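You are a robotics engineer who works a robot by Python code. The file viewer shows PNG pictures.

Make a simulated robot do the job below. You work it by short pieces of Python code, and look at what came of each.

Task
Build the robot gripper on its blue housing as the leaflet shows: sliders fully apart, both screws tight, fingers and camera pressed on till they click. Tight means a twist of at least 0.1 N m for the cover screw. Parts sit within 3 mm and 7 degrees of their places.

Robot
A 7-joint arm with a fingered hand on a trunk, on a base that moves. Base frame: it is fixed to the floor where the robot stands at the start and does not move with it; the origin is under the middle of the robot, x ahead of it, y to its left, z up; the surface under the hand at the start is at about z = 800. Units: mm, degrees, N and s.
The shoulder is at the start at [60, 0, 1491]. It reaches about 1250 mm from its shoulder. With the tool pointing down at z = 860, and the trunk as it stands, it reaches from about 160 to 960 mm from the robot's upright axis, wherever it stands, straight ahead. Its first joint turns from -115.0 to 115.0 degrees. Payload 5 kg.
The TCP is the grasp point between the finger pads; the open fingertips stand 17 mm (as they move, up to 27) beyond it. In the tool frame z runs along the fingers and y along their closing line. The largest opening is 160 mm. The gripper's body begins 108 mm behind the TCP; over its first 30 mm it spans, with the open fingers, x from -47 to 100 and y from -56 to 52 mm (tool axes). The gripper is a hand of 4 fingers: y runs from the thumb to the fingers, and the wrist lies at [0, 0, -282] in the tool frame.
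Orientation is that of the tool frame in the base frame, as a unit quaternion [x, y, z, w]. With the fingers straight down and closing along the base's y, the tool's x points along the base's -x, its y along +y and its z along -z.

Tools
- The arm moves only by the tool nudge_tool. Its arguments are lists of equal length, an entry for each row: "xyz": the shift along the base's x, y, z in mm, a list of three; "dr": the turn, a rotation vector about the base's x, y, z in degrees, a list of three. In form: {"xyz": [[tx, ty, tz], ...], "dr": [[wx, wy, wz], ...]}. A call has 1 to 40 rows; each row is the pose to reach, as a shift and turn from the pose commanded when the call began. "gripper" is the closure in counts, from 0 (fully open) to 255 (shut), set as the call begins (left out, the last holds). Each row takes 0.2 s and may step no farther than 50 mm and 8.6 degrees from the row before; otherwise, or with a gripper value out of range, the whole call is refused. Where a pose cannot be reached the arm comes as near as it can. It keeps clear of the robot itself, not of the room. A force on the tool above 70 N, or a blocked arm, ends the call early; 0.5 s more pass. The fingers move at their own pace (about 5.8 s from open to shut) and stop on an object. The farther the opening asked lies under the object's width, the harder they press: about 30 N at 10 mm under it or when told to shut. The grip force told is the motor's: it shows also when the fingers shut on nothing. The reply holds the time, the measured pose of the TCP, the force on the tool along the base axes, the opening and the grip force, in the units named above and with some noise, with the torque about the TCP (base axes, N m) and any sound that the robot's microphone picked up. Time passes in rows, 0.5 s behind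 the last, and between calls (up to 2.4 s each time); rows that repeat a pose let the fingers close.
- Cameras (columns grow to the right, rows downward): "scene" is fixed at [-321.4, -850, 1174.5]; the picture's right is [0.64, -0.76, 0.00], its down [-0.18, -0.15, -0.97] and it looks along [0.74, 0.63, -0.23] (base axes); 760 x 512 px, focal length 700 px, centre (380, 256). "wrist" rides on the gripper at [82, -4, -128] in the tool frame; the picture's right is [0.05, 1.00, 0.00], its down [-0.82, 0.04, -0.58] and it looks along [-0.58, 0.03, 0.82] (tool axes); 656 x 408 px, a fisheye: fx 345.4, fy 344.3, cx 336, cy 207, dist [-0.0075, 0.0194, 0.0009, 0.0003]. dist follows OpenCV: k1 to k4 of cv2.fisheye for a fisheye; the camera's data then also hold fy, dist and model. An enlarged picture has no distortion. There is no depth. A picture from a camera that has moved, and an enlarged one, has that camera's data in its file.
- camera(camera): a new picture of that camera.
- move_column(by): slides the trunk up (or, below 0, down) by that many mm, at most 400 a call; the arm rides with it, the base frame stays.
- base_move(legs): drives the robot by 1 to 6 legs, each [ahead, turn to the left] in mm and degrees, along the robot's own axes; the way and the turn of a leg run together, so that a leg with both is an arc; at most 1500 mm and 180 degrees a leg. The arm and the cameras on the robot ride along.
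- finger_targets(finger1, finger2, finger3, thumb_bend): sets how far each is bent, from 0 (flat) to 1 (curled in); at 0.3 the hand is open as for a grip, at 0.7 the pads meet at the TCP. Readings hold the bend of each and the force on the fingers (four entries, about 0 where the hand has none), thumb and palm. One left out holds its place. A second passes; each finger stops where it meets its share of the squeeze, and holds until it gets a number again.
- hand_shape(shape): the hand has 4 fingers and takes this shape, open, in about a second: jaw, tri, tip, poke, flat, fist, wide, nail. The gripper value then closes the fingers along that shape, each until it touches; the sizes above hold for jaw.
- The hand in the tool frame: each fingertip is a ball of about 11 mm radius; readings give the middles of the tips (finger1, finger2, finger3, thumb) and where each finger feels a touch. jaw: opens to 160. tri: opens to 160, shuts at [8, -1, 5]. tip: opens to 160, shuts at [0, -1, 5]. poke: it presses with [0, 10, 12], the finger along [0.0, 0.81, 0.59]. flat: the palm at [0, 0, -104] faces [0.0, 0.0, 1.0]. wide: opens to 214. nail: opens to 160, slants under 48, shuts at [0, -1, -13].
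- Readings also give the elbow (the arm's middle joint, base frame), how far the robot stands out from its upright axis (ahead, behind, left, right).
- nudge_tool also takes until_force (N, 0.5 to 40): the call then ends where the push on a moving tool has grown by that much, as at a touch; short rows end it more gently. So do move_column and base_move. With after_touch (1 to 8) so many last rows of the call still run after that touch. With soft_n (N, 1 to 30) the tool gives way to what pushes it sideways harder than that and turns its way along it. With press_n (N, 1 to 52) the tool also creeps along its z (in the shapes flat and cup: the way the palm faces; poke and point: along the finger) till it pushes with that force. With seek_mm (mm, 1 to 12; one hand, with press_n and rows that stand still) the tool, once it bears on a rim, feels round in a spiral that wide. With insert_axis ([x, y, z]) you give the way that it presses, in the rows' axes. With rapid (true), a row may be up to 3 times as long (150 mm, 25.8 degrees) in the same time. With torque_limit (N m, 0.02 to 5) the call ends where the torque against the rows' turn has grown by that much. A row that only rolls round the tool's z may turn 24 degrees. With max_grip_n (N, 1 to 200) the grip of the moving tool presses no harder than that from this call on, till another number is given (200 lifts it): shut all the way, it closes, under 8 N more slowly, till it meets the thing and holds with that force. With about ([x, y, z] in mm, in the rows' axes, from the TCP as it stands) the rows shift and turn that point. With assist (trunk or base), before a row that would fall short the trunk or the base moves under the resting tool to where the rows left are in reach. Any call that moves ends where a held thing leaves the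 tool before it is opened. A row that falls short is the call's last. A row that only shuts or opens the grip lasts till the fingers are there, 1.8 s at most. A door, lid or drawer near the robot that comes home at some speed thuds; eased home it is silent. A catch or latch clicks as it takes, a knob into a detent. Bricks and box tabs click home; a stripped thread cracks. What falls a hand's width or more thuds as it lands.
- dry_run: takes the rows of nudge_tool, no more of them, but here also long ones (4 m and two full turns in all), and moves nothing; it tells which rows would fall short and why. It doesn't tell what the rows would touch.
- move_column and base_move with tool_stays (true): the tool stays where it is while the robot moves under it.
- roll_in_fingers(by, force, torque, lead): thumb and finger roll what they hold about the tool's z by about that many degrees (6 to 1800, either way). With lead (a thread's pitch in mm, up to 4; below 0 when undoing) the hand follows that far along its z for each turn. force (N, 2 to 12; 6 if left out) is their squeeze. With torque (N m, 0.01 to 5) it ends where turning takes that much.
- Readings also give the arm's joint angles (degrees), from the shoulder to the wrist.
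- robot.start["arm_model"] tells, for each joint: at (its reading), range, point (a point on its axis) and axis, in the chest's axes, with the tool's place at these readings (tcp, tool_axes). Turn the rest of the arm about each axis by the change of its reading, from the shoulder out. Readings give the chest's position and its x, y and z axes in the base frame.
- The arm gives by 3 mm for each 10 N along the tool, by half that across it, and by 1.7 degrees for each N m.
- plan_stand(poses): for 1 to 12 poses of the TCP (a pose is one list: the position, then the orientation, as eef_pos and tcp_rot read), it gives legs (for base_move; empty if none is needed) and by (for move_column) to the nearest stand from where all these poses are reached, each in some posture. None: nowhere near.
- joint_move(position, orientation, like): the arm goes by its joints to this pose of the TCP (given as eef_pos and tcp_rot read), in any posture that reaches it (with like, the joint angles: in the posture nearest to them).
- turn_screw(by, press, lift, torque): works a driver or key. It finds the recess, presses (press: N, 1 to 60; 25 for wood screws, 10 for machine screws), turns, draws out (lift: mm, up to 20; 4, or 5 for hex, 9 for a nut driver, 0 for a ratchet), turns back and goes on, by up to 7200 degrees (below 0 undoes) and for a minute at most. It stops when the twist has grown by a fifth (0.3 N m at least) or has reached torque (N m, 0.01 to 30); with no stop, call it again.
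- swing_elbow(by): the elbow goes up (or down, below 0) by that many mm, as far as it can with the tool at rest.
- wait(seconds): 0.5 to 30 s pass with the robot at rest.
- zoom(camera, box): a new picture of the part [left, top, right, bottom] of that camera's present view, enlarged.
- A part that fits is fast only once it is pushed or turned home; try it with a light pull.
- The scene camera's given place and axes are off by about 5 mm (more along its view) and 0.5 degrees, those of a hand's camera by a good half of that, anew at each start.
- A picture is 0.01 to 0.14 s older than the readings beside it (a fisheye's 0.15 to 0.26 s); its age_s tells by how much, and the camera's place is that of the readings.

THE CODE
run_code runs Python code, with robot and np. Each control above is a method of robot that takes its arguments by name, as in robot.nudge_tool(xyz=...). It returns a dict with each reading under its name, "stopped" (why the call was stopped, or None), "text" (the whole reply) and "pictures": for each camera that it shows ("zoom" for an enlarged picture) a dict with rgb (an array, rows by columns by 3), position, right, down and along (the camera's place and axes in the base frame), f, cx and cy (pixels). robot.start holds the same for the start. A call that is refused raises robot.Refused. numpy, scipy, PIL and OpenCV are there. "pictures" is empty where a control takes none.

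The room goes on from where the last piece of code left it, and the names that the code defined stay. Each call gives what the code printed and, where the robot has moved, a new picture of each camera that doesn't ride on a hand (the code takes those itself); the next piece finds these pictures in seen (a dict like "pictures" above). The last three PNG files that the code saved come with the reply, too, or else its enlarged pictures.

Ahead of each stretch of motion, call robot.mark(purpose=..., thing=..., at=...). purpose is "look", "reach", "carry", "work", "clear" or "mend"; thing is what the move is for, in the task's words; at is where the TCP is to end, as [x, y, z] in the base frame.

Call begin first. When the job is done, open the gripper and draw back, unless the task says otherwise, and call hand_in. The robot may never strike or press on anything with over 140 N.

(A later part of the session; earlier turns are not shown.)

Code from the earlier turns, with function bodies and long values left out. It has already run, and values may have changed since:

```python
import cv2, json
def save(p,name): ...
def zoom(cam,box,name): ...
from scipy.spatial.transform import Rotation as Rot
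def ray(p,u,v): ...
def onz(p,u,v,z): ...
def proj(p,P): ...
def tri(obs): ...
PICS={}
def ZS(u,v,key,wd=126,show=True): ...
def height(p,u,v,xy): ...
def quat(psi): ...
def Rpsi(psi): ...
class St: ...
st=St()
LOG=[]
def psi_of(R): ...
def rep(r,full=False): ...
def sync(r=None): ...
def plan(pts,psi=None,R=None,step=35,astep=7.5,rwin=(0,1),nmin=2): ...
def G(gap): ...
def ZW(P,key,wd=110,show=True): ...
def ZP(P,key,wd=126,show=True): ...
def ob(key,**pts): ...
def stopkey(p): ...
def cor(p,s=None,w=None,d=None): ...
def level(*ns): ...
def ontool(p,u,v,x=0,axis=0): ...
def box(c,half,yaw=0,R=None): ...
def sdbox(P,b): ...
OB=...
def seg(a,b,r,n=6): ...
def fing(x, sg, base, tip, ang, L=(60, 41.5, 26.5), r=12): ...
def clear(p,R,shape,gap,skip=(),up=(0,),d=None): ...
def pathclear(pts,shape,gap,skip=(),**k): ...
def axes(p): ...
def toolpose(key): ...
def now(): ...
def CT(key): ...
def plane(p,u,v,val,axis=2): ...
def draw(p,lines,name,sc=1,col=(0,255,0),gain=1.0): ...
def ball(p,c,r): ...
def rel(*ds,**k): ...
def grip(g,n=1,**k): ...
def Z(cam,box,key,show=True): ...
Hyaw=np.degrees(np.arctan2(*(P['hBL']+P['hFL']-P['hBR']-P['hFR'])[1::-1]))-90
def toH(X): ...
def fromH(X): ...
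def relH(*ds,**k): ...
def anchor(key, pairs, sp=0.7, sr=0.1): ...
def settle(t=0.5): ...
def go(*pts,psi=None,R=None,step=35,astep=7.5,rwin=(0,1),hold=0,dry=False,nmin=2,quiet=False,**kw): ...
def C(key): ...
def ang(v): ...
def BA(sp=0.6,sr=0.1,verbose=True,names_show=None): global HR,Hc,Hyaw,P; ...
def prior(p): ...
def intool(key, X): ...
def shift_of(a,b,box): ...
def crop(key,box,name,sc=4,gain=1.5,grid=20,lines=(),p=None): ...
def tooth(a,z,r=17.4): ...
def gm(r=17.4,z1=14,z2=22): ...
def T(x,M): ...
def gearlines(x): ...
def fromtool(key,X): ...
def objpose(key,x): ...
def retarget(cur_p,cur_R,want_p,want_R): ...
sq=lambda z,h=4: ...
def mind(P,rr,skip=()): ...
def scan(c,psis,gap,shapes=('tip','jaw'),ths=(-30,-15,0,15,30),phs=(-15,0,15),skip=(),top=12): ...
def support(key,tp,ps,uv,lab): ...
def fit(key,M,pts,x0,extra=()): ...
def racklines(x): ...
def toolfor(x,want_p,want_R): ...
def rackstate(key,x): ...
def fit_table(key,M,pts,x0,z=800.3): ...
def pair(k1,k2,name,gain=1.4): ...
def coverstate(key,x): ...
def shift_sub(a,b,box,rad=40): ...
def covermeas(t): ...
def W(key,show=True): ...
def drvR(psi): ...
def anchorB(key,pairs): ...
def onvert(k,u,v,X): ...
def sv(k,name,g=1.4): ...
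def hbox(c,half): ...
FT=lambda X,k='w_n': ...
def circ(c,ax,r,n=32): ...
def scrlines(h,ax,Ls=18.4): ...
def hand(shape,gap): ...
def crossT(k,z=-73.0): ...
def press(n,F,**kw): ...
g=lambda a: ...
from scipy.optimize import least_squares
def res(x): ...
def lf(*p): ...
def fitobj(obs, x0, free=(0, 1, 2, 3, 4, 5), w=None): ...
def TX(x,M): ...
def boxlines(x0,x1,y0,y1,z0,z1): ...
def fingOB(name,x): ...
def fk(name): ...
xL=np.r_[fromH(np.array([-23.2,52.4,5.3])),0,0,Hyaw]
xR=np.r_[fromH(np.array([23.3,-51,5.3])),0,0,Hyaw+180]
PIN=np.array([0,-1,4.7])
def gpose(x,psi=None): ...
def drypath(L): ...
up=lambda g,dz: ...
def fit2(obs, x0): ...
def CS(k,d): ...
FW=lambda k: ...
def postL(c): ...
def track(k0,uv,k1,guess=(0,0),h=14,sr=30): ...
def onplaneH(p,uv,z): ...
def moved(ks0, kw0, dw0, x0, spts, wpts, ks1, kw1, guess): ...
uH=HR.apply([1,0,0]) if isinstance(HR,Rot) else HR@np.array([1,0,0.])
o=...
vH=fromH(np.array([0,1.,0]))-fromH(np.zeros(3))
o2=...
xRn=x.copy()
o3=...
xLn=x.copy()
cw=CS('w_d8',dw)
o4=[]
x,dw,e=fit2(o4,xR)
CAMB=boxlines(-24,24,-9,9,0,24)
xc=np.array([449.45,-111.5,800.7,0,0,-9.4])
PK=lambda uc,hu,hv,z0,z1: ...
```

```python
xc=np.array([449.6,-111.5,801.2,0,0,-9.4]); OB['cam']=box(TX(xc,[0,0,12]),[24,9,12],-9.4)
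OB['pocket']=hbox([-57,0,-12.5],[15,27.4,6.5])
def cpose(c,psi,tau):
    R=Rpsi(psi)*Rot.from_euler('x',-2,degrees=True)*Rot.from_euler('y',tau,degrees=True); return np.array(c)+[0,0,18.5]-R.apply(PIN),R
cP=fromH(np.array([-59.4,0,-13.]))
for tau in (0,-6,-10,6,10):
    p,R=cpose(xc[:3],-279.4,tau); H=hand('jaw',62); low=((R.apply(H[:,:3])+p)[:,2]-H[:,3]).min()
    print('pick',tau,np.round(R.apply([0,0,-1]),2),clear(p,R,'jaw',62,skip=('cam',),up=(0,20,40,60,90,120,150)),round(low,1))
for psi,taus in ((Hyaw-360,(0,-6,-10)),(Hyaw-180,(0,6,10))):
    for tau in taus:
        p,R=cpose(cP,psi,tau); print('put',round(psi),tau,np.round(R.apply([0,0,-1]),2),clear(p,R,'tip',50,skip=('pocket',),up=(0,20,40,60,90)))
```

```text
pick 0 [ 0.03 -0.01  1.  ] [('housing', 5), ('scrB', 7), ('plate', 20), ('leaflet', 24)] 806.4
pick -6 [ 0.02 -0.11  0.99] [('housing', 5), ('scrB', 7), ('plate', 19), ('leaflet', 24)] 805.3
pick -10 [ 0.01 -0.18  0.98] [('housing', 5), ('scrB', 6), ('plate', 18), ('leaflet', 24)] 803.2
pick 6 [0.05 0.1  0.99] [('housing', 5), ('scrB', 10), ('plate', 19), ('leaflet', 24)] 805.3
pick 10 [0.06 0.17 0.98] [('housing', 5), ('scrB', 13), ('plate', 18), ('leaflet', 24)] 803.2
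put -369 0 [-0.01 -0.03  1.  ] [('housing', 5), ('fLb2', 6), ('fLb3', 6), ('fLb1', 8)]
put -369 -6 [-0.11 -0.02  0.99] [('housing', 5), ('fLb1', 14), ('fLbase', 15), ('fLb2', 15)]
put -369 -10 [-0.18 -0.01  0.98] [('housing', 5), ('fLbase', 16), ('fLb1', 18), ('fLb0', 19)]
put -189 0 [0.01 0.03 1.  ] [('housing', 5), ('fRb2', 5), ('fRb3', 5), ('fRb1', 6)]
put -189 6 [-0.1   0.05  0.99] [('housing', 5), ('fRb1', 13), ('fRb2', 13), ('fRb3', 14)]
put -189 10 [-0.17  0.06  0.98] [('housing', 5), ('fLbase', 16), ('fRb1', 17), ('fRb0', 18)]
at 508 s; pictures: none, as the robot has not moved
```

```python
print([(l['time'],l['shape'],l['finger_gap'],l['bend']) for l in LOG if l['time'] in (175.5,377.8,445.1,454.4)])
gc=cpose(xc[:3],-279.4,-5); gp=cpose(cP,Hyaw-360,-5)
p0=st.p.copy(); pts=[p0+[0,0,12],p0+3*uH+[0,0,30],p0+40*uH+[0,0,50],p0+95*uH+20*vH+[0,0,50]]
print(pathclear(pts,'tip',40,skip=('housing',)+tuple('knob%d'%i for i in range(8)),psi=-205,rwin=(0.5,1)),pts[-1])
drypath([(pts[-1],Rpsi(-205)),up(gc,120),gc,up(gc,130),(np.array([420,-110,1045.]),Rpsi(-300)),(np.array([265,-120,1045.]),gp[1]),up(gp,50),gp])
drypath([(pts[-1],Rpsi(-205)),up(gc,120),gc,up(gc,130),(np.array([420,-240,960.]),Rpsi(-279)),(np.array([290,-270,960.]),Rpsi(-320)),(np.array([240,-200,960.]),gp[1]),up(gp,50),gp])
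gc2=cpose(xc[:3],-279.4,5); gp2=cpose(cP,Hyaw-180,5)
drypath([(pts[-1],Rpsi(-205)),up(gc2,120),gc2,up(gc2,130),(np.array([420,-110,1045.]),Rpsi(-260)),(np.array([265,-120,1045.]),gp2[1]),up(gp2,50),gp2])
```

```text
[(175.5, 'jaw', 57.6, [0.55, 0.56, 0.56, 0.55]), (377.8, 'jaw', 62.2, [0.55, 0.54, 0.54, 0.54]), (445.1, 'jaw', 68.6, [0.53, 0.53, 0.53, 0.53]), (454.4, 'tip', 45.3, [0.02, 0.59, 0.02, 0.58])]
[('fRbase', 6), ('scrB', 8), ('fRb0', 10), ('fRb3', 12)] [ 429.64 -180.53  965.71]
would fall short: row 6, 7, 8 (row 6: the arm would meet the robot's body; short by 15.0 mm and 28.0 degrees; another posture of the arm reaches the last pose; with assist the robot looks for a place from which the rows are in reach)
would fall short: row 7, 8, 9 (row 7: the arm would meet the robot's body; short by 13.0 mm and 46.0 degrees; another posture of the arm reaches the last pose; with assist the robot looks for a place from which the rows are in reach)
every row is in reach
at 508 s; pictures: scene
```

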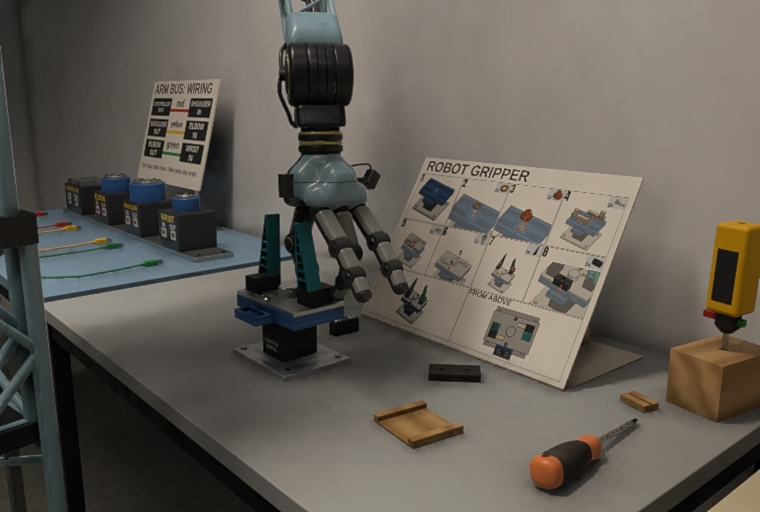

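```python
gc,gp=gc2,gp2
go(*pts,psi=-205,rwin=(0.5,1),step=18)
robot.mark(purpose='reach',thing='camera',at=list(map(float,gc[0])))
r=robot.finger_targets(finger1=0.56,finger2=0.555,finger3=0.56,thumb_bend=0.55); rep(r); print(r['fingertips'],r['bend'],r['shape'])
pts=[gc[0]+[2,-25,128],gc[0]+[3,0,85],gc[0]+[2,0,24]]
print(pathclear(pts,'jaw',58,R=gc[1],rwin=(0,0.5)))
ZP(fromH(np.array([0,0,45.])),'s_f1',170,True)
```

```text
t 510.4 pos [428.9, -181.4, 964.7] cmd [ 429.64 -180.53  965.71] psi -204.7 zax [-0.003, 0.007, -1.0] F [0.2, -1.1, 0.2] T [0.03, 0.01, 0.0] gap 38.9 grip 0.0 ff [0.0, 0.0, 0.1, 0.0, 0.1, 0.1] stop None {"joints allow a turn about the tool's z of": [240.0, -110.0]}
t 511.6 pos [429.1, -181.2, 964.8] cmd [ 429.64 -180.53  965.71] psi -204.7 zax [-0.0, 0.008, -1.0] F [-0.3, 0.3, -0.3] T [0.02, -0.02, -0.03] gap 107.0 grip 0.1 ff [0.0, 0.0, 0.1, 0.0, 0.1, 0.0] stop None {'mean force': [0.14, 0.25, -0.14]}
[[30.6, 75.3, 12.0], [1.0, 41.3, 5.5], [-30.4, 82.8, 10.7], [0.3, -42.0, 3.4]] [0.36, 0.55, 0.33, 0.55] fingers
[('housing', 10), ('cam', 12), ('scrB', 13), ('fLb3', 33)]
at 512 s; pictures: scene, s_f1.png
```

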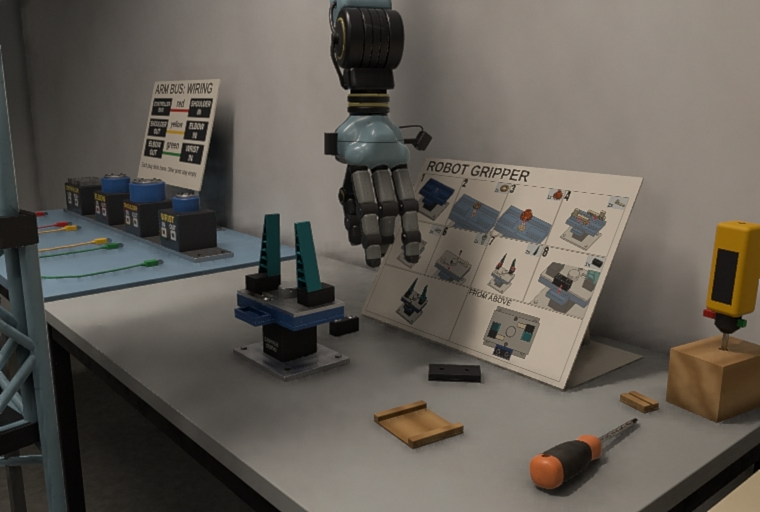

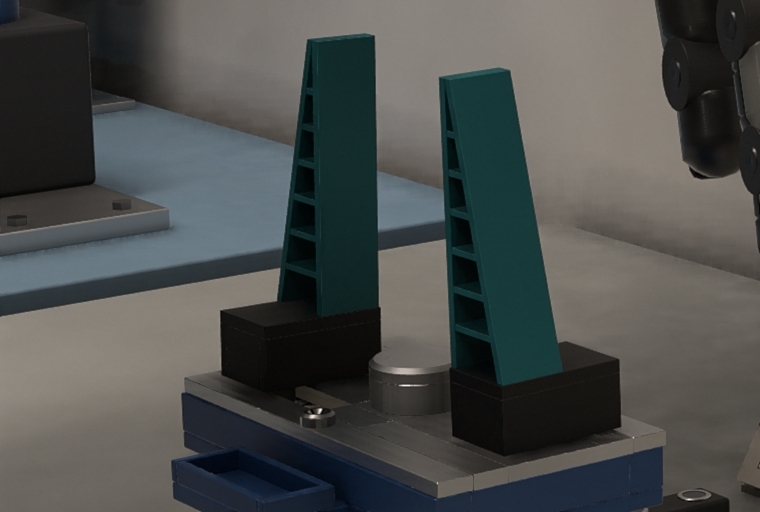

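```python
pts=[gc[0]+[0,-25,132],gc[0]+[2,0,92]]
print(pathclear(pts,'jaw',(110,58),R=gc[1],rwin=(0,0.9)))
go(*pts,R=gc[1],rwin=(0,0.9),step=20); st.psi=-279.4; r=settle(); print(r['fingertips'],r['bend'],r['shape'])
W('w_f2'); ZW(TX(xc,[0,0,24]),'w_f3',130)
```

```text
[('housing', 15), ('scrB', 17), ('fLb3', 24), ('fLb2', 26)]
t 514.9 pos [453.1, -111.6, 915.2] cmd [ 450.84 -110.96  916.41] psi -279.2 zax [-0.044, -0.069, -0.997] F [0.4, 0.5, -0.6] T [0.01, 0.02, 0.03] gap 72.4 grip 0.0 ff [0.0, 0.0, 0.0, 0.1, 0.1, 0.0] stop None {"joints allow a turn about the tool's z of": [150.0, -140.0]}
t 515.4 pos [453.0, -111.5, 915.0] cmd [ 450.84 -110.96  916.41] psi -279.2 zax [-0.044, -0.069, -0.997] F [0.5, -0.6, 0.8] T [-0.03, 0.01, 0.01] gap 72.4 grip 0.0 ff [0.0, 0.1, 0.0, 0.0, 0.1, 0.0] stop None {'mean force': [0.03, 0.14, -0.08]}
[[29.7, 39.7, 6.8], [1.0, 41.3, 5.5], [-30.4, 39.9, 5.9], [0.4, -41.9, 4.1]] [0.56, 0.55, 0.56, 0.55] fingers
at 515 s; pictures: scene, w_f2.png, w_f3.png
```

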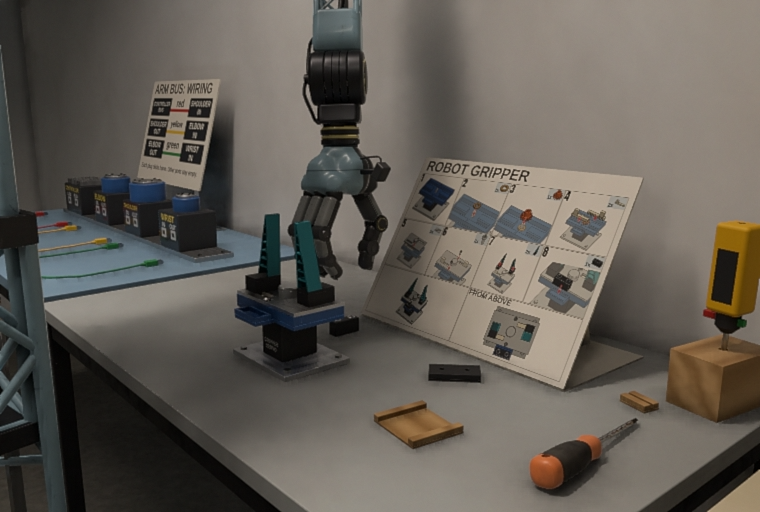

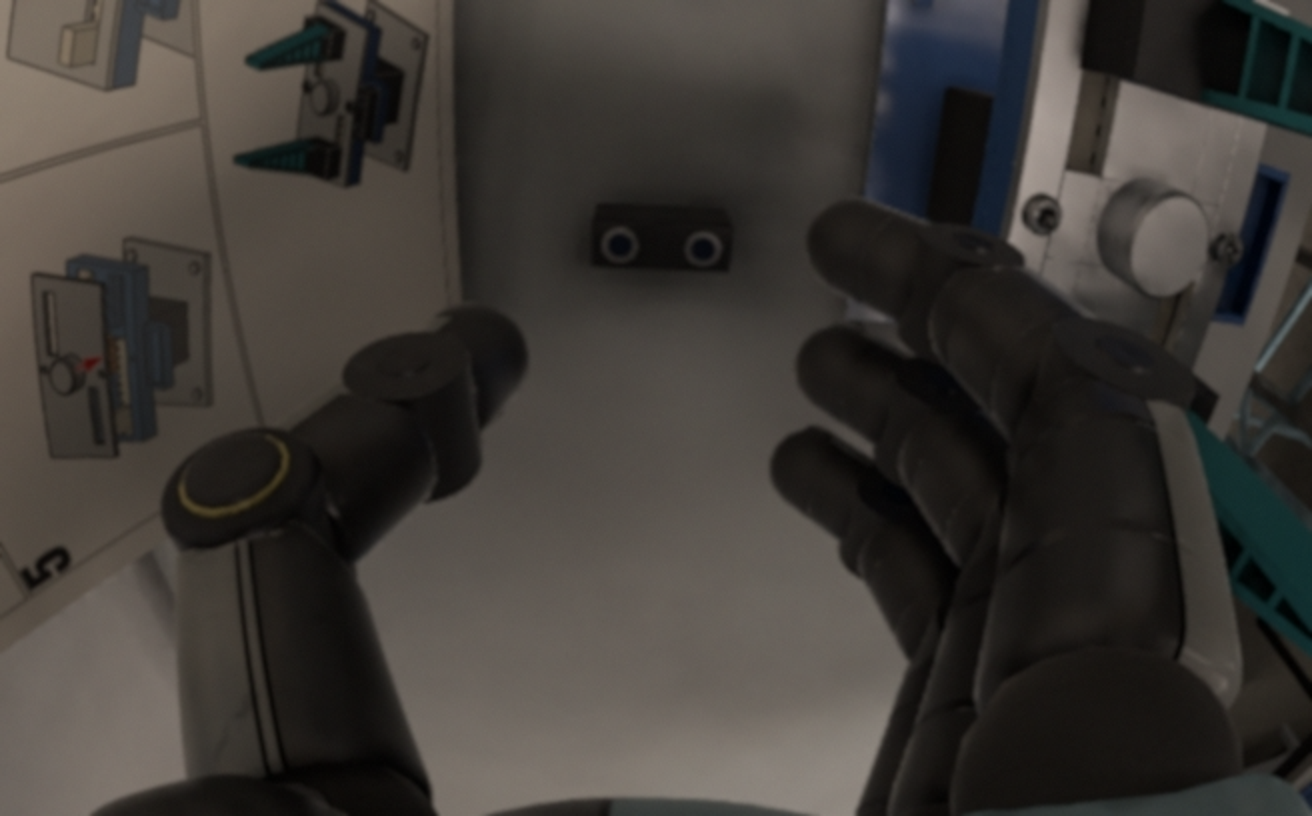

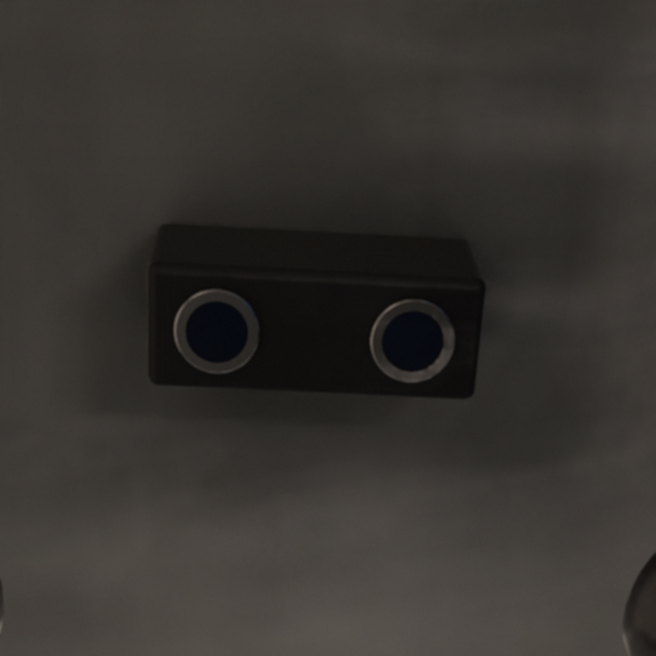

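```python
ow=[('w_f3',(216.5,331.5),(14,0,24.7)),('w_f3',(412.5,341.5),(-14,0,24.7))]
xw,e=fitobj(ow,xc,free=(0,1,5)); print(xw,e)
ty=fromtool('w_f3',[0,1,0])-fromtool('w_f3',[0,0,0]); print('tool y bearing',np.degrees(np.arctan2(ty[1],ty[0]))-180)
d=TX(xw,[0,0,18.5])-fromtool('w_f3',[0.5,-0.5,4.7]); print(d)
tgt=st.p+d+1.0*uH+[0,0,16]; print(tgt,gc[0],pathclear([tgt],'jaw',60))
r=go(tgt,step=10,until_force=4); settle()
ZW([330,180],'w_f4',190); ZP(TX(xc,[0,0,22]),'s_f4',100,True)
```

```text
[ 449.88 -111.92  801.2     0.      0.     -9.93] [-0.1 -0.   0.1  0. ]
tool y bearing -9.161728136548788
[ -2.01  -0.11 -91.83]
[ 449.82 -111.23  840.58] [ 448.84 -110.96  824.41] [('housing', 7), ('cam', 9), ('scrB', 10), ('plate', 30)]
t 519.1 pos [450.3, -111.8, 840.1] cmd [ 449.82 -111.23  840.58] psi -279.2 zax [-0.044, -0.069, -0.997] F [0.5, 0.6, -0.1] T [0.0, 0.02, 0.03] gap 72.4 grip 0.0 ff [0.0, 0.0, 0.0, 0.1, 0.1, 0.0] stop None {"joints allow a turn about the tool's z of": [150.0, -100.0]}
t 519.6 pos [450.2, -111.8, 840.1] cmd [ 449.82 -111.23  840.58] psi -279.2 zax [-0.044, -0.069, -0.997] F [0.2, 0.1, 0.5] T [0.0, 0.0, 0.0] gap 72.4 grip 0.0 ff [0.0, 0.0, 0.1, 0.1, 0.0, 0.0] stop None {'mean force': [-0.43, 0.01, -0.28]}
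at 520 s; pictures: scene, w_f4.png, s_f4.png
```

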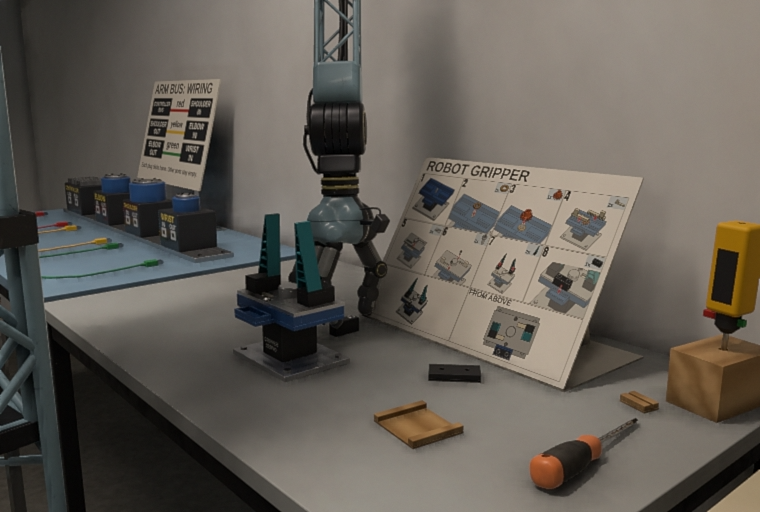

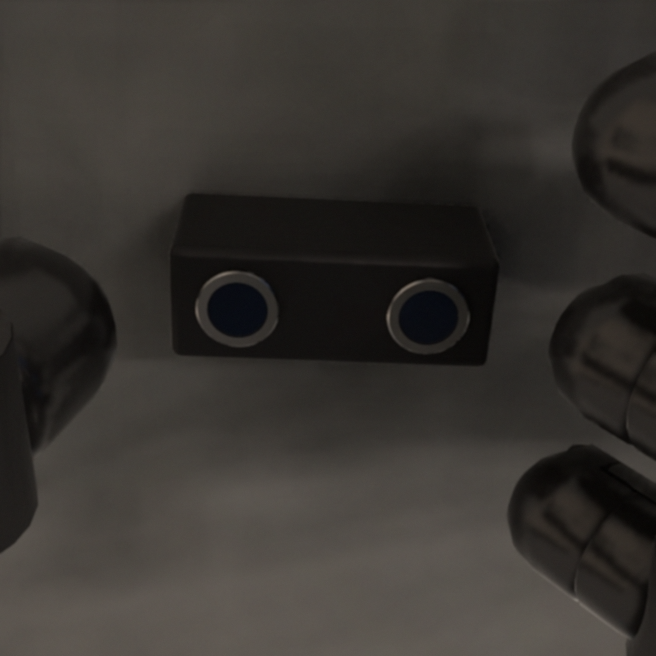

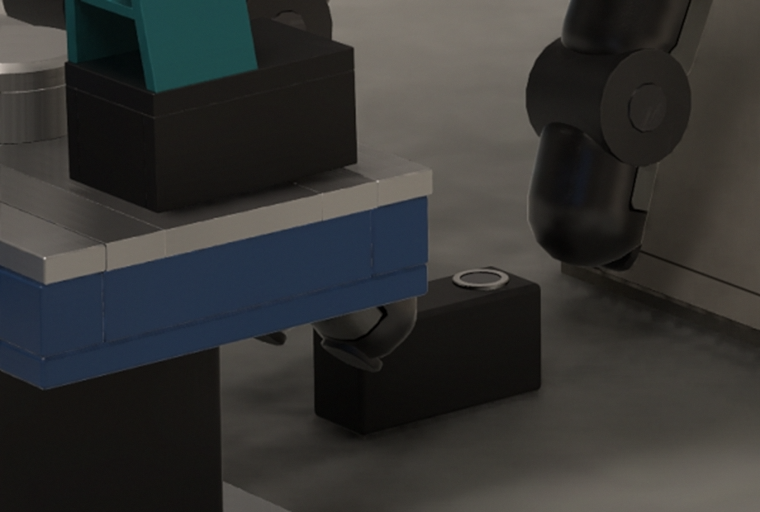

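```python
ow=[('w_f4',(237,309),(14,0,24.7)),('w_f4',(428,317),(-14,0,24.7))]
print(fitobj(ow,xc,free=(0,1,2,5)))
xw,e=fitobj(ow,xc,free=(0,1,5)); print(xw,e)
d=TX(xw,[0,0,18.5])-fromtool('w_f4',[0.4,-0.7,4.7]); print(d)
if np.linalg.norm(d[:2])<3:
    d[:2]*=0.8
    r=go(st.p+d,R=Rot.from_euler('z',-0.6,degrees=True)*st.R,step=4,until_force=4)
    r=robot.finger_targets(finger2=0.68,thumb_bend=0.68); rep(r); print(r['fingertips'],r['bend'])
    r=settle(); print(r['fingertips'],r['bend'])
    ZW([330,180],'w_f5',190); ZP(TX(xc,[0,0,22]),'s_f5',100,True)
```

```text
(array([ 449.85, -111.65,  801.  ,    0.  ,    0.  ,   -9.92]), array([ 0., -0.,  0., -0.]))
[ 449.84 -111.74  801.2     0.      0.     -9.93] [-0.1 -0.   0.1  0. ]
[ -0.53  -0.04 -15.97]
t 521.4 pos [450.2, -112.1, 823.6] cmd [ 449.4  -111.26  824.62] psi -279.7 zax [-0.045, -0.067, -0.997] F [-0.3, 0.3, 0.7] T [-0.04, 0.03, -0.01] gap 72.4 grip 0.1 ff [0.0, 0.0, 0.1, 0.0, 0.0, 0.1] stop None {"joints allow a turn about the tool's z of": [150.0, -100.0]}
t 522.7 pos [449.9, -111.2, 824.0] cmd [ 449.4  -111.26  824.62] psi -279.7 zax [-0.046, -0.07, -0.997] F [0.0, 0.8, 2.1] T [-0.02, 0.11, 0.01] gap 44.4 grip 16.1 ff [0.1, 16.0, 0.0, 0.1, 16.3, 0.0] stop None {'mean force': [0.29, 0.0, 1.62], 'touch': [None, [0.6, 44.8, 9.9], None, [0.7, -1.8, 5.4]]}
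[[29.7, 39.7, 6.8], [-0.3, 51.6, 11.3], [-30.4, 39.9, 5.9], [0.2, -12.7, 3.3]] [0.56, 0.49, 0.56, 0.7]
t 523.2 pos [450.0, -111.1, 823.9] cmd [ 449.4  -111.26  824.62] psi -279.7 zax [-0.046, -0.07, -0.997] F [-0.3, -0.4, 1.9] T [-0.01, 0.07, 0.0] gap 43.0 grip 15.8 ff [0.0, 16.0, 0.0, 0.0, 16.2, 0.0] stop None {'mean force': [0.0, 0.17, 2.3], 'touch': [None, [0.1, 47.5, 9.0], None, [-0.7, -0.9, 4.9]]}
[[29.7, 39.7, 6.8], [-0.3, 51.6, 11.3], [-30.4, 39.9, 5.9], [-0.2, -10.1, 3.3]] [0.56, 0.48, 0.56, 0.71]
at 523 s; pictures: scene, w_f5.png, s_f5.png
```

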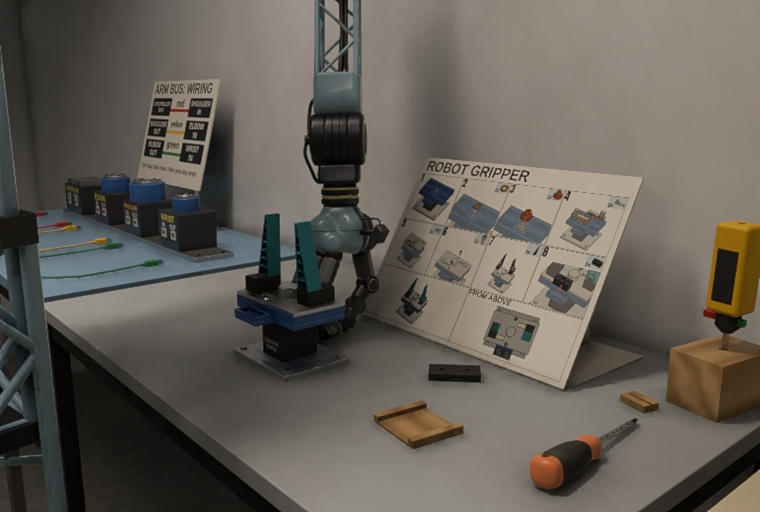

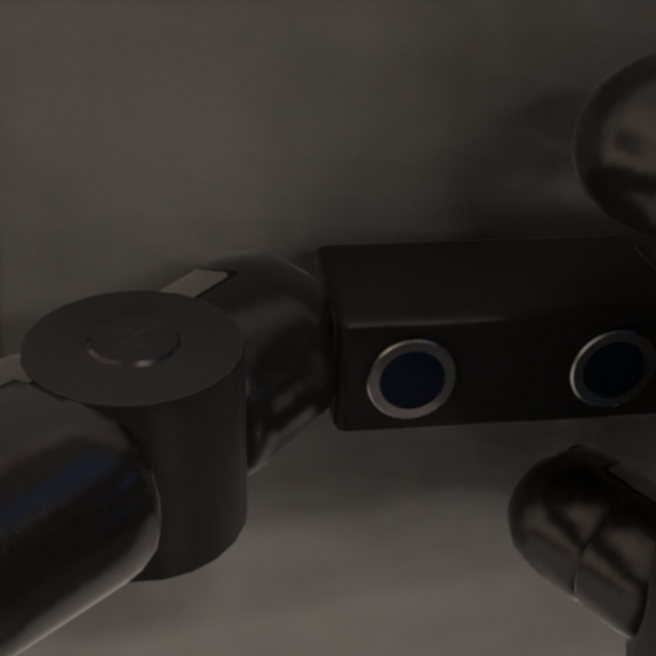

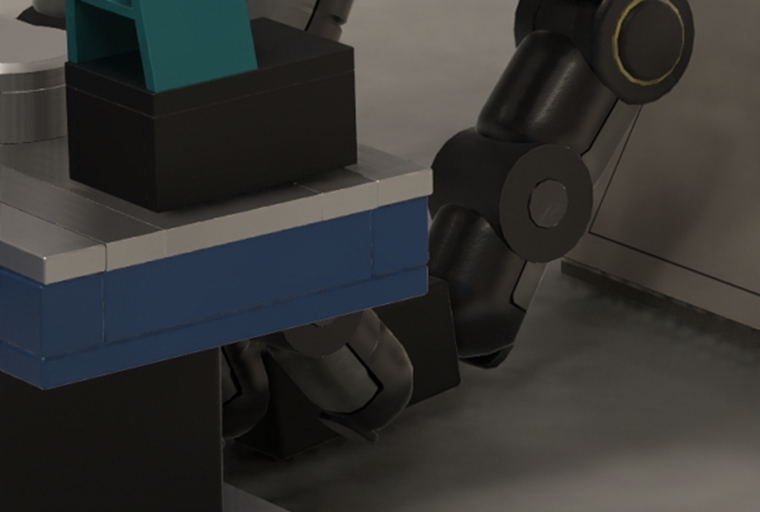

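```python
r=settle(); print(r['fingertips'],r['bend'])
OB.pop('cam')
robot.mark(purpose='carry',thing='camera',at=list(map(float,gp[0]+23*vH)))
p0=st.p.copy(); pts=[p0+3*uH+[0,0,5],p0+9*uH+[0,0,25],p0+12*uH+[0,0,70],p0+12*uH+[0,0,125]]
print(pathclear(pts,'jaw',(88,2)))
r=go(*pts,step=14); r=settle(); print(r['fingertips'],r['bend'])
ZW([375,185],'w_f6',190); ZP(st.p-22*uH+[0,0,-12],'s_f6',100,True)
```

```text
t 523.7 pos [450.0, -111.1, 823.9] cmd [ 449.4  -111.26  824.62] psi -279.7 zax [-0.046, -0.07, -0.997] F [-1.2, -0.9, 1.6] T [-0.04, 0.1, -0.01] gap 43.0 grip 15.8 ff [0.0, 15.5, 0.0, 0.0, 15.8, 0.0] stop None {'mean force': [0.17, -0.15, 1.53], 'touch': [None, [-0.4, 46.8, 9.2], None, [0.2, 0.6, 4.4]]}
[[29.7, 39.7, 6.8], [-0.3, 51.6, 11.3], [-30.4, 39.9, 5.9], [-0.2, -10.1, 3.3]] [0.56, 0.48, 0.56, 0.71]
[('housing', 2), ('scrB', 7), ('plate', 11), ('knob0', 31)]
t 526.5 pos [462.2, -113.8, 948.6] cmd [ 461.25 -113.15  949.62] psi -279.6 zax [-0.043, -0.067, -0.997] F [-0.6, -0.3, -0.2] T [-0.01, 0.03, 0.0] gap 41.9 grip 15.1 ff [0.0, 15.3, 0.0, 0.0, 15.2, 0.0] stop None {'touch': [None, [-0.1, 48.0, 11.5], None, [-0.7, 0.5, 3.4]], "joints allow a turn about the tool's z of": [150.0, -170.0]}
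t 527.0 pos [462.3, -113.7, 948.7] cmd [ 461.25 -113.15  949.62] psi -279.6 zax [-0.044, -0.069, -0.997] F [0.3, 0.3, 0.2] T [0.06, 0.0, -0.01] gap 41.9 grip 15.4 ff [0.0, 15.3, 0.1, 0.0, 15.1, 0.0] stop None {'mean force': [0.19, -0.3, -0.49], 'touch': [None, [0.1, 48.6, 11.6], None, [0.3, 0.7, 3.5]]}
[[29.7, 39.7, 6.8], [-0.3, 51.6, 11.3], [-30.4, 39.9, 5.9], [-0.4, -8.7, 2.0]] [0.56, 0.48, 0.56, 0.72]
at 527 s; pictures: scene, w_f6.png, s_f6.png
```

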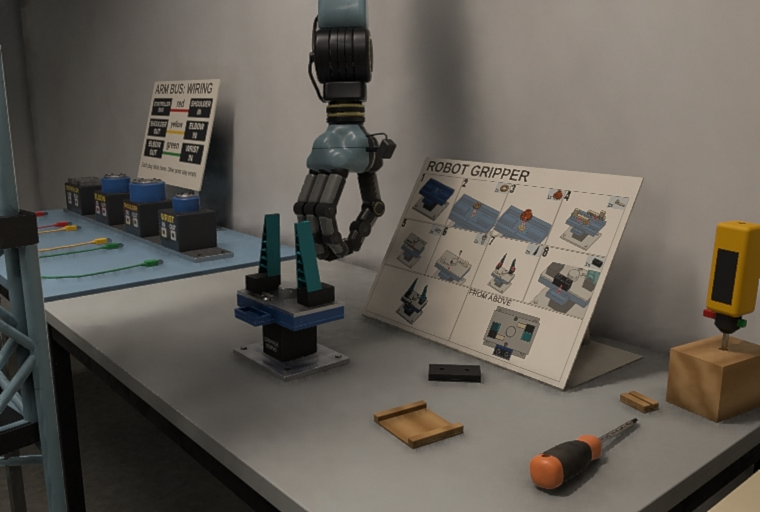

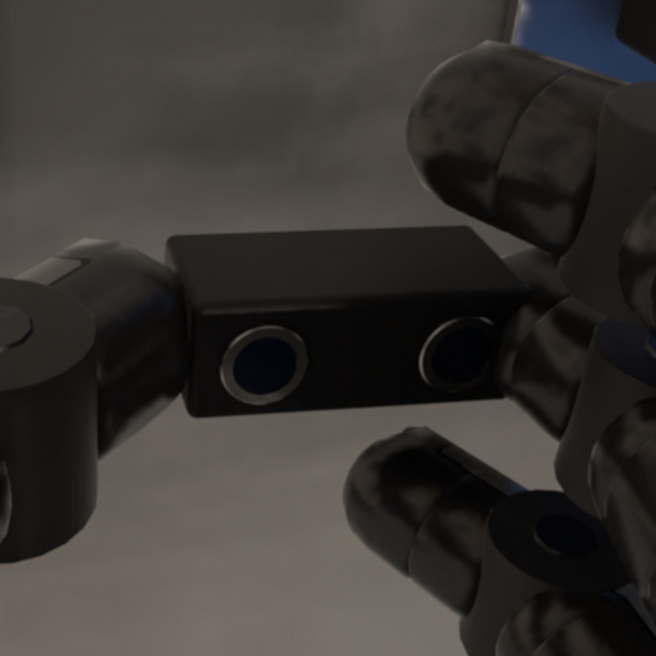

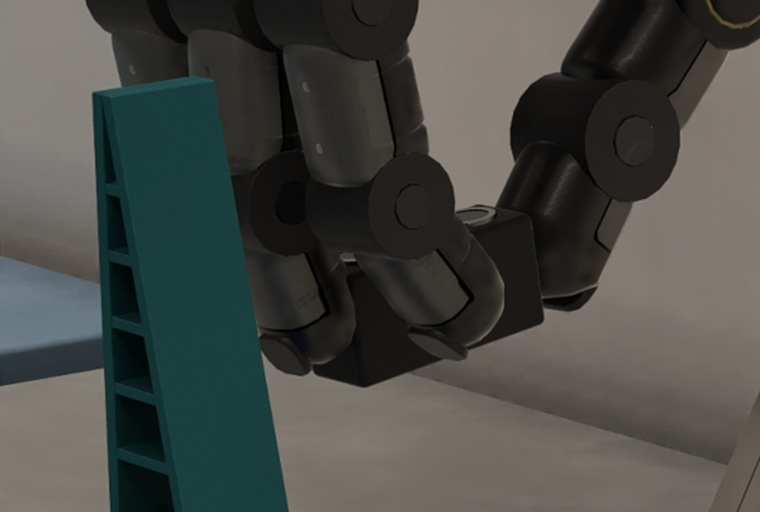

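```python
r=robot.finger_targets(finger1=0.15,finger3=0.15); rep(r); print(r['fingertips'],r['bend'])
r=settle(); print(r['fingertips'],r['bend'])
ZW([375,185],'w_f7',190,False); ZP(st.p-22*uH+[0,0,-12],'s_f7',100,False)
crop('w_f7',[140,200,560,440],'c1.png',3,2.2); crop('s_f7',[280,180,600,420],'c2.png',3,2.2)
```

```text
t 528.1 pos [462.3, -113.7, 948.7] cmd [ 461.25 -113.15  949.62] psi -279.6 zax [-0.044, -0.069, -0.997] F [0.4, 0.2, -0.2] T [0.02, 0.0, 0.03] gap 96.7 grip 11.4 ff [0.1, 11.3, 0.0, 0.0, 11.3, 0.0] stop None {'mean force': [-0.22, 0.27, -0.11], 'touch': [None, [-0.3, 32.9, 10.8], None, [-0.5, -15.0, 7.0]]}
[[30.5, 82.7, 5.0], [-0.6, 40.4, 12.1], [-30.0, 83.6, 3.8], [-0.2, -23.1, 6.5]] [0.34, 0.54, 0.34, 0.66]
t 528.6 pos [462.3, -113.7, 948.7] cmd [ 461.25 -113.15  949.62] psi -279.6 zax [-0.044, -0.069, -0.997] F [0.2, -0.1, -0.5] T [-0.01, -0.02, 0.02] gap 99.7 grip 11.2 ff [0.0, 11.1, 0.1, 0.1, 11.1, 0.0] stop None {'mean force': [0.01, 0.14, -0.08], 'touch': [None, [0.7, 31.6, 10.8], None, [0.0, -16.4, 7.8]]}
[[30.3, 84.8, 4.9], [-0.6, 40.4, 12.1], [-30.0, 83.7, 3.5], [0.4, -25.7, 7.1]] [0.33, 0.54, 0.33, 0.66]
at 529 s; pictures: scene, c1.png, c2.png
```

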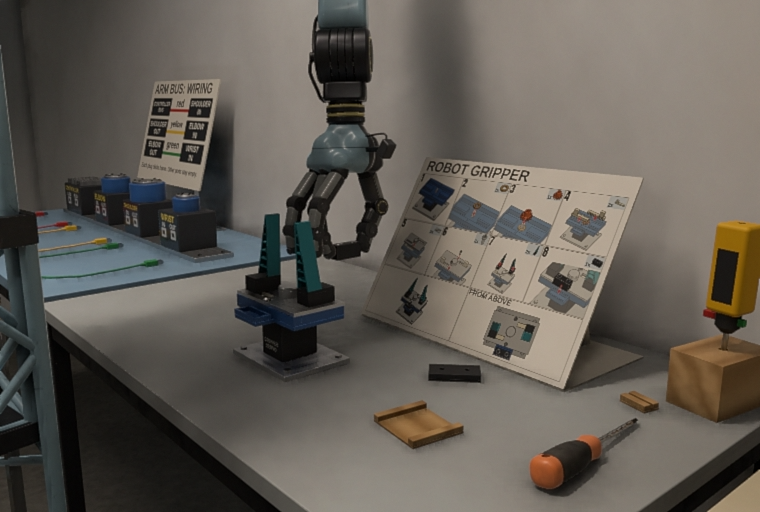

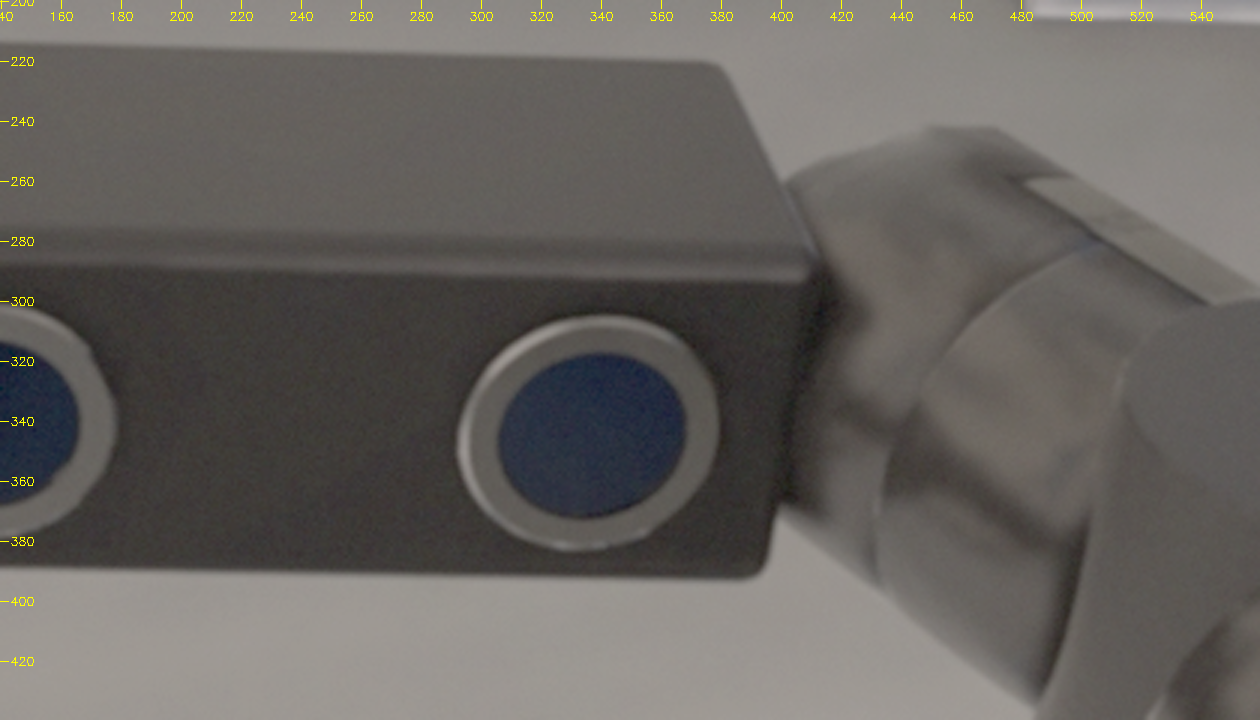

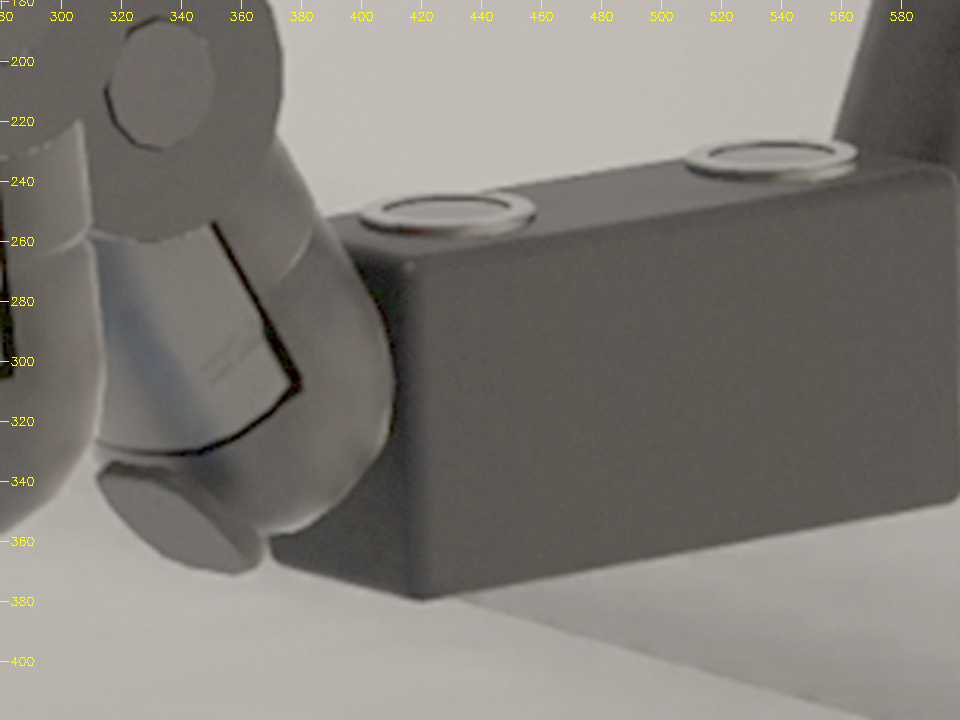

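```python
r=settle(); print(r['fingertips'],r['bend'])
ZW([345,180],'w_f8',190,False); ZP(st.p-8*uH+[0,0,-16],'s_f8',90,False)
def ellip(k,uv,h=50):
    im=PICS[k]['rgb'].astype(float); u,v=map(int,uv); g=cv2.GaussianBlur(im,(0,0),1.2)[v-h:v+h,u-h:u+h]; m=((g[...,2]-g[...,0])>3).astype(np.uint8)
    n,lab,stt,cen=cv2.connectedComponentsWithStats(m); i=1+stt[1:,4].argmax(); return (cen[i][0]+u-h,cen[i][1]+v-h)
crop('w_f8',[150,190,570,440],'c1.png',3,2.2); crop('s_f8',[250,190,680,440],'c2.png',3,2.2)
```

```text
t 529.1 pos [462.3, -113.7, 948.7] cmd [ 461.25 -113.15  949.62] psi -279.6 zax [-0.044, -0.069, -0.997] F [-0.2, 0.3, -0.5] T [0.03, 0.02, 0.01] gap 99.8 grip 10.8 ff [0.1, 11.0, 0.0, 0.0, 10.9, 0.1] stop None {'mean force': [-0.06, 0.0, -0.3], 'touch': [None, [-0.3, 31.5, 11.3], None, [-0.5, -15.9, 7.4]]}
[[30.3, 84.8, 4.9], [-0.6, 40.4, 12.1], [-30.0, 83.7, 3.5], [0.4, -25.7, 7.1]] [0.33, 0.54, 0.33, 0.66]
at 529 s; pictures: scene, c1.png, c2.png
```

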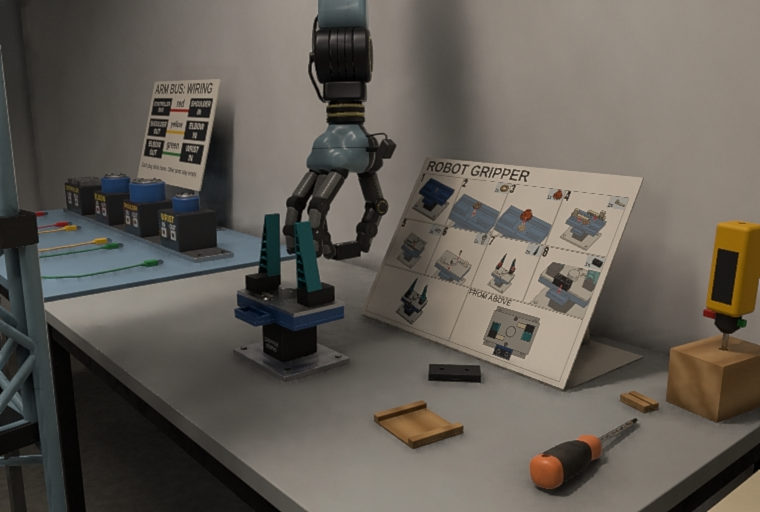

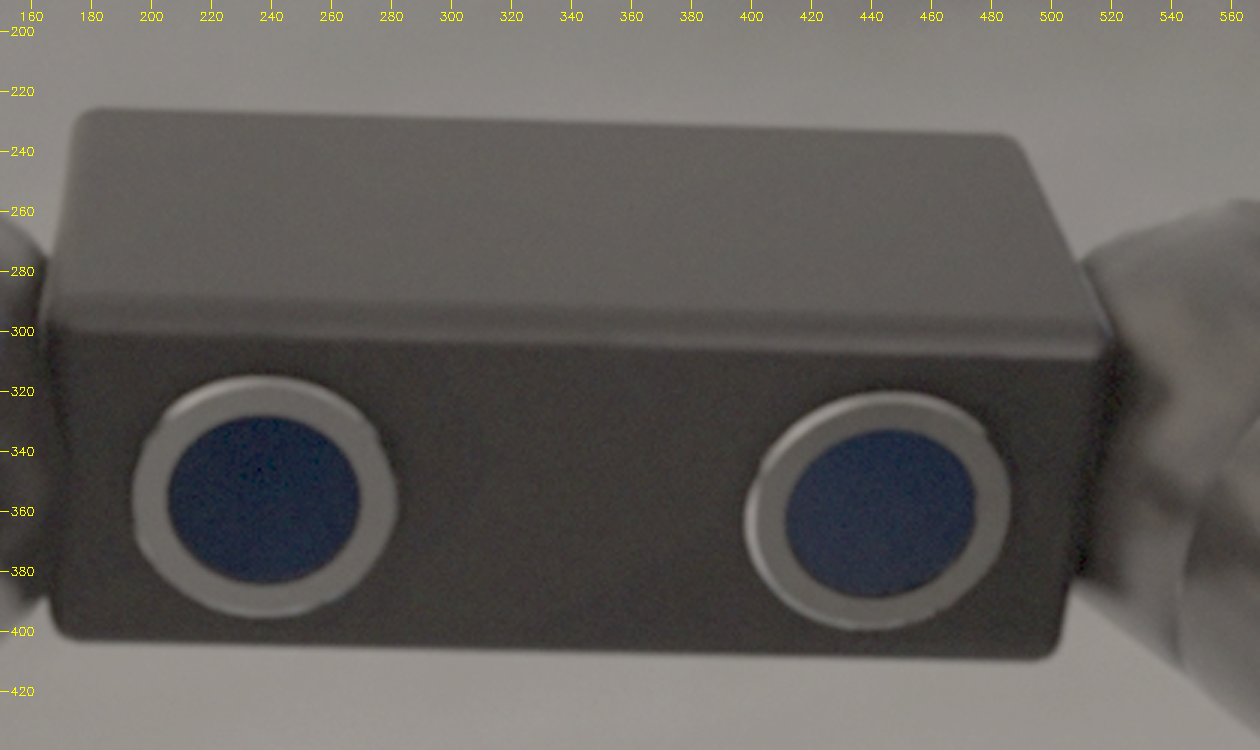

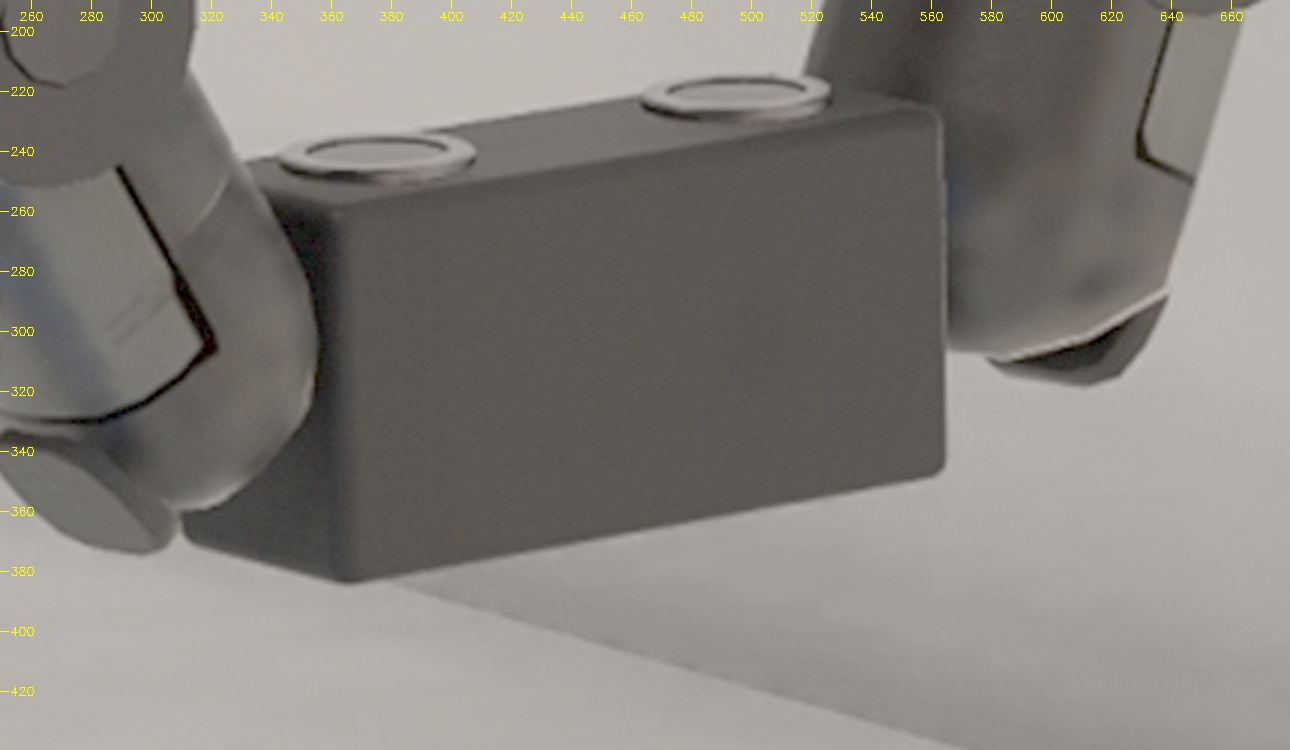

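```python
RC=1.4
_c=[np.array([a*(24-RC),b*(9-RC),12+c*(12-RC)]) for a in(-1,1) for b in(-1,1) for c in(-1,1)]
_E=np.vstack([np.linspace(p,q,120) for i,p in enumerate(_c) for q in _c[i+1:] if (np.abs(p-q)>1e-6).sum()==1])
from scipy.spatial import ConvexHull
def silres(cam,x,uv):
    Q=TX(x,np.array(_c)); q=proj(cam,Q); h=ConvexHull(q); dist=(h.equations[:,:2]@np.array(uv,float)+h.equations[:,2]).max()
    o,d=ray(cam,*uv); E=TX(x,_E); i=np.linalg.norm(np.cross(E-o,d),axis=1).argmin(); dep=(E[i]-o)@np.array(cam['along'])
    return dist-RC*cam['f']/dep
def fitcam(pts,sil,x0,wdw=1.0):
    def f(z):
        cams={k:(CS(k,z[6:]) if PICS[k]['cam']=='wrist' else C(k)) for k in set([p[0] for p in pts+sil])}
        return np.r_[np.concatenate([proj(cams[k],TX(z[:6],m))[0]-uv for k,uv,m in pts]),[silres(cams[k],z[:6],uv) for k,uv in sil],z[6:]*wdw]
    s=least_squares(f,np.r_[x0,0,0,0],diff_step=None); return s.x[:6],s.x[6:],np.round(s.fun,1)
WP=lambda k:[(k,(237.5,356),(14,0,24.7)),(k,(443,361),(-14,0,24.7))]
WS=lambda k:[(k,uv) for uv in ((200,226),(460,233.5),(200,403.5),(480,409.5),(500,258),(171,250))]
x,dw,e=fitcam(WP('w_f8')+[('s_f8',(495.5,220),(14,0,24.7)),('s_f8',(375.5,240.5),(-14,0,24.7))],WS('w_f8')+[('s_f8',uv) for uv in ((400,379),(540,351.5),(564.5,320),(335,376.5),(430,227.5))],np.r_[st.p-8*uH+[0,0,-27],0,0,-10])
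print(x,dw,e)
Ro=Rot.from_euler('xyz',x[3:],degrees=True)
for nm,b in (('finger',[-0.6,40.4,12.1]),('thumb',[0.4,-25.7,7.1]),('tf',[0,31.5,11]),('tt',[0,-16,7.5])): print(nm,Ro.inv().apply(fromtool('w_f8',b)+dw-x[:3]))
oT=intool('w_f8',x[:3]-dw); RT=Rot.from_matrix(np.array([intool('w_f8',x[:3]-dw+Ro.apply(a))-oT for a in np.eye(3)]).T); print(oT,np.round(RT.as_matrix(),3))
```

```text
[ 453.7  -112.84  923.94   -1.21   -0.11   -9.35] [0.4  0.04 0.63] [ 0.7 -0.5 -0.3 -0.8 -0.6  1.   0.   0.1 -0.6 -0.6 -1.4 -1.   0.4 -0.   0.6 -1.2 -0.8 -0.3 -1.8  0.4  0.   0.6]
finger [-32.52   0.88  14.99]
thumb [33.71 -0.13 17.79]
tf [-23.59   0.3   15.82]
tt [24.    0.29 17.7 ]
[-0.65  7.4  26.01] [[-0.   -1.    0.06]
 [-1.    0.    0.03]
 [-0.03 -0.06 -1.  ]]
at 529 s; pictures: none, as the robot has not moved
```

```python
r=robot.finger_targets(finger1=0.0,finger3=0.0); rep(r); print(r['fingertips'],r['bend'])
r=settle(); print(r['fingertips'],r['bend'])
ZW([345,180],'w_f9',190,False); ZP(st.p-8*uH+[0,0,-16],'s_f9',90,False)
crop('w_f9',[90,190,510,440],'c1.png',3,2.2); crop('s_f9',[280,190,710,440],'c2.png',3,2.2)
```

```text
t 530.2 pos [462.3, -113.7, 948.7] cmd [ 461.25 -113.15  949.62] psi -279.6 zax [-0.044, -0.069, -0.997] F [0.6, 0.1, 0.8] T [0.0, 0.03, 0.01] gap 126.6 grip 11.0 ff [0.0, 10.8, 0.1, 0.0, 10.8, 0.0] stop None {'mean force': [-0.04, 0.05, -0.21], 'touch': [None, [-0.5, 31.3, 11.0], None, [-0.5, -16.2, 6.6]]}
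[[30.1, 112.1, -7.0], [-0.6, 40.4, 12.1], [-29.4, 110.9, -6.0], [0.4, -25.7, 7.1]] [0.14, 0.54, 0.14, 0.66]
t 530.7 pos [462.3, -113.7, 948.7] cmd [ 461.25 -113.15  949.62] psi -279.6 zax [-0.044, -0.069, -0.997] F [-1.0, -0.4, -0.5] T [0.03, 0.02, 0.0] gap 128.3 grip 11.1 ff [0.0, 10.7, 0.1, 0.1, 10.8, 0.0] stop None {'mean force': [-0.17, -0.19, -0.67], 'touch': [None, [0.4, 31.9, 10.8], None, [0.1, -15.4, 7.1]]}
[[29.9, 113.5, -7.7], [-0.6, 40.4, 12.1], [-29.9, 113.4, -6.2], [0.4, -25.7, 7.1]] [0.12, 0.54, 0.12, 0.66]
at 531 s; pictures: scene, c1.png, c2.png
```

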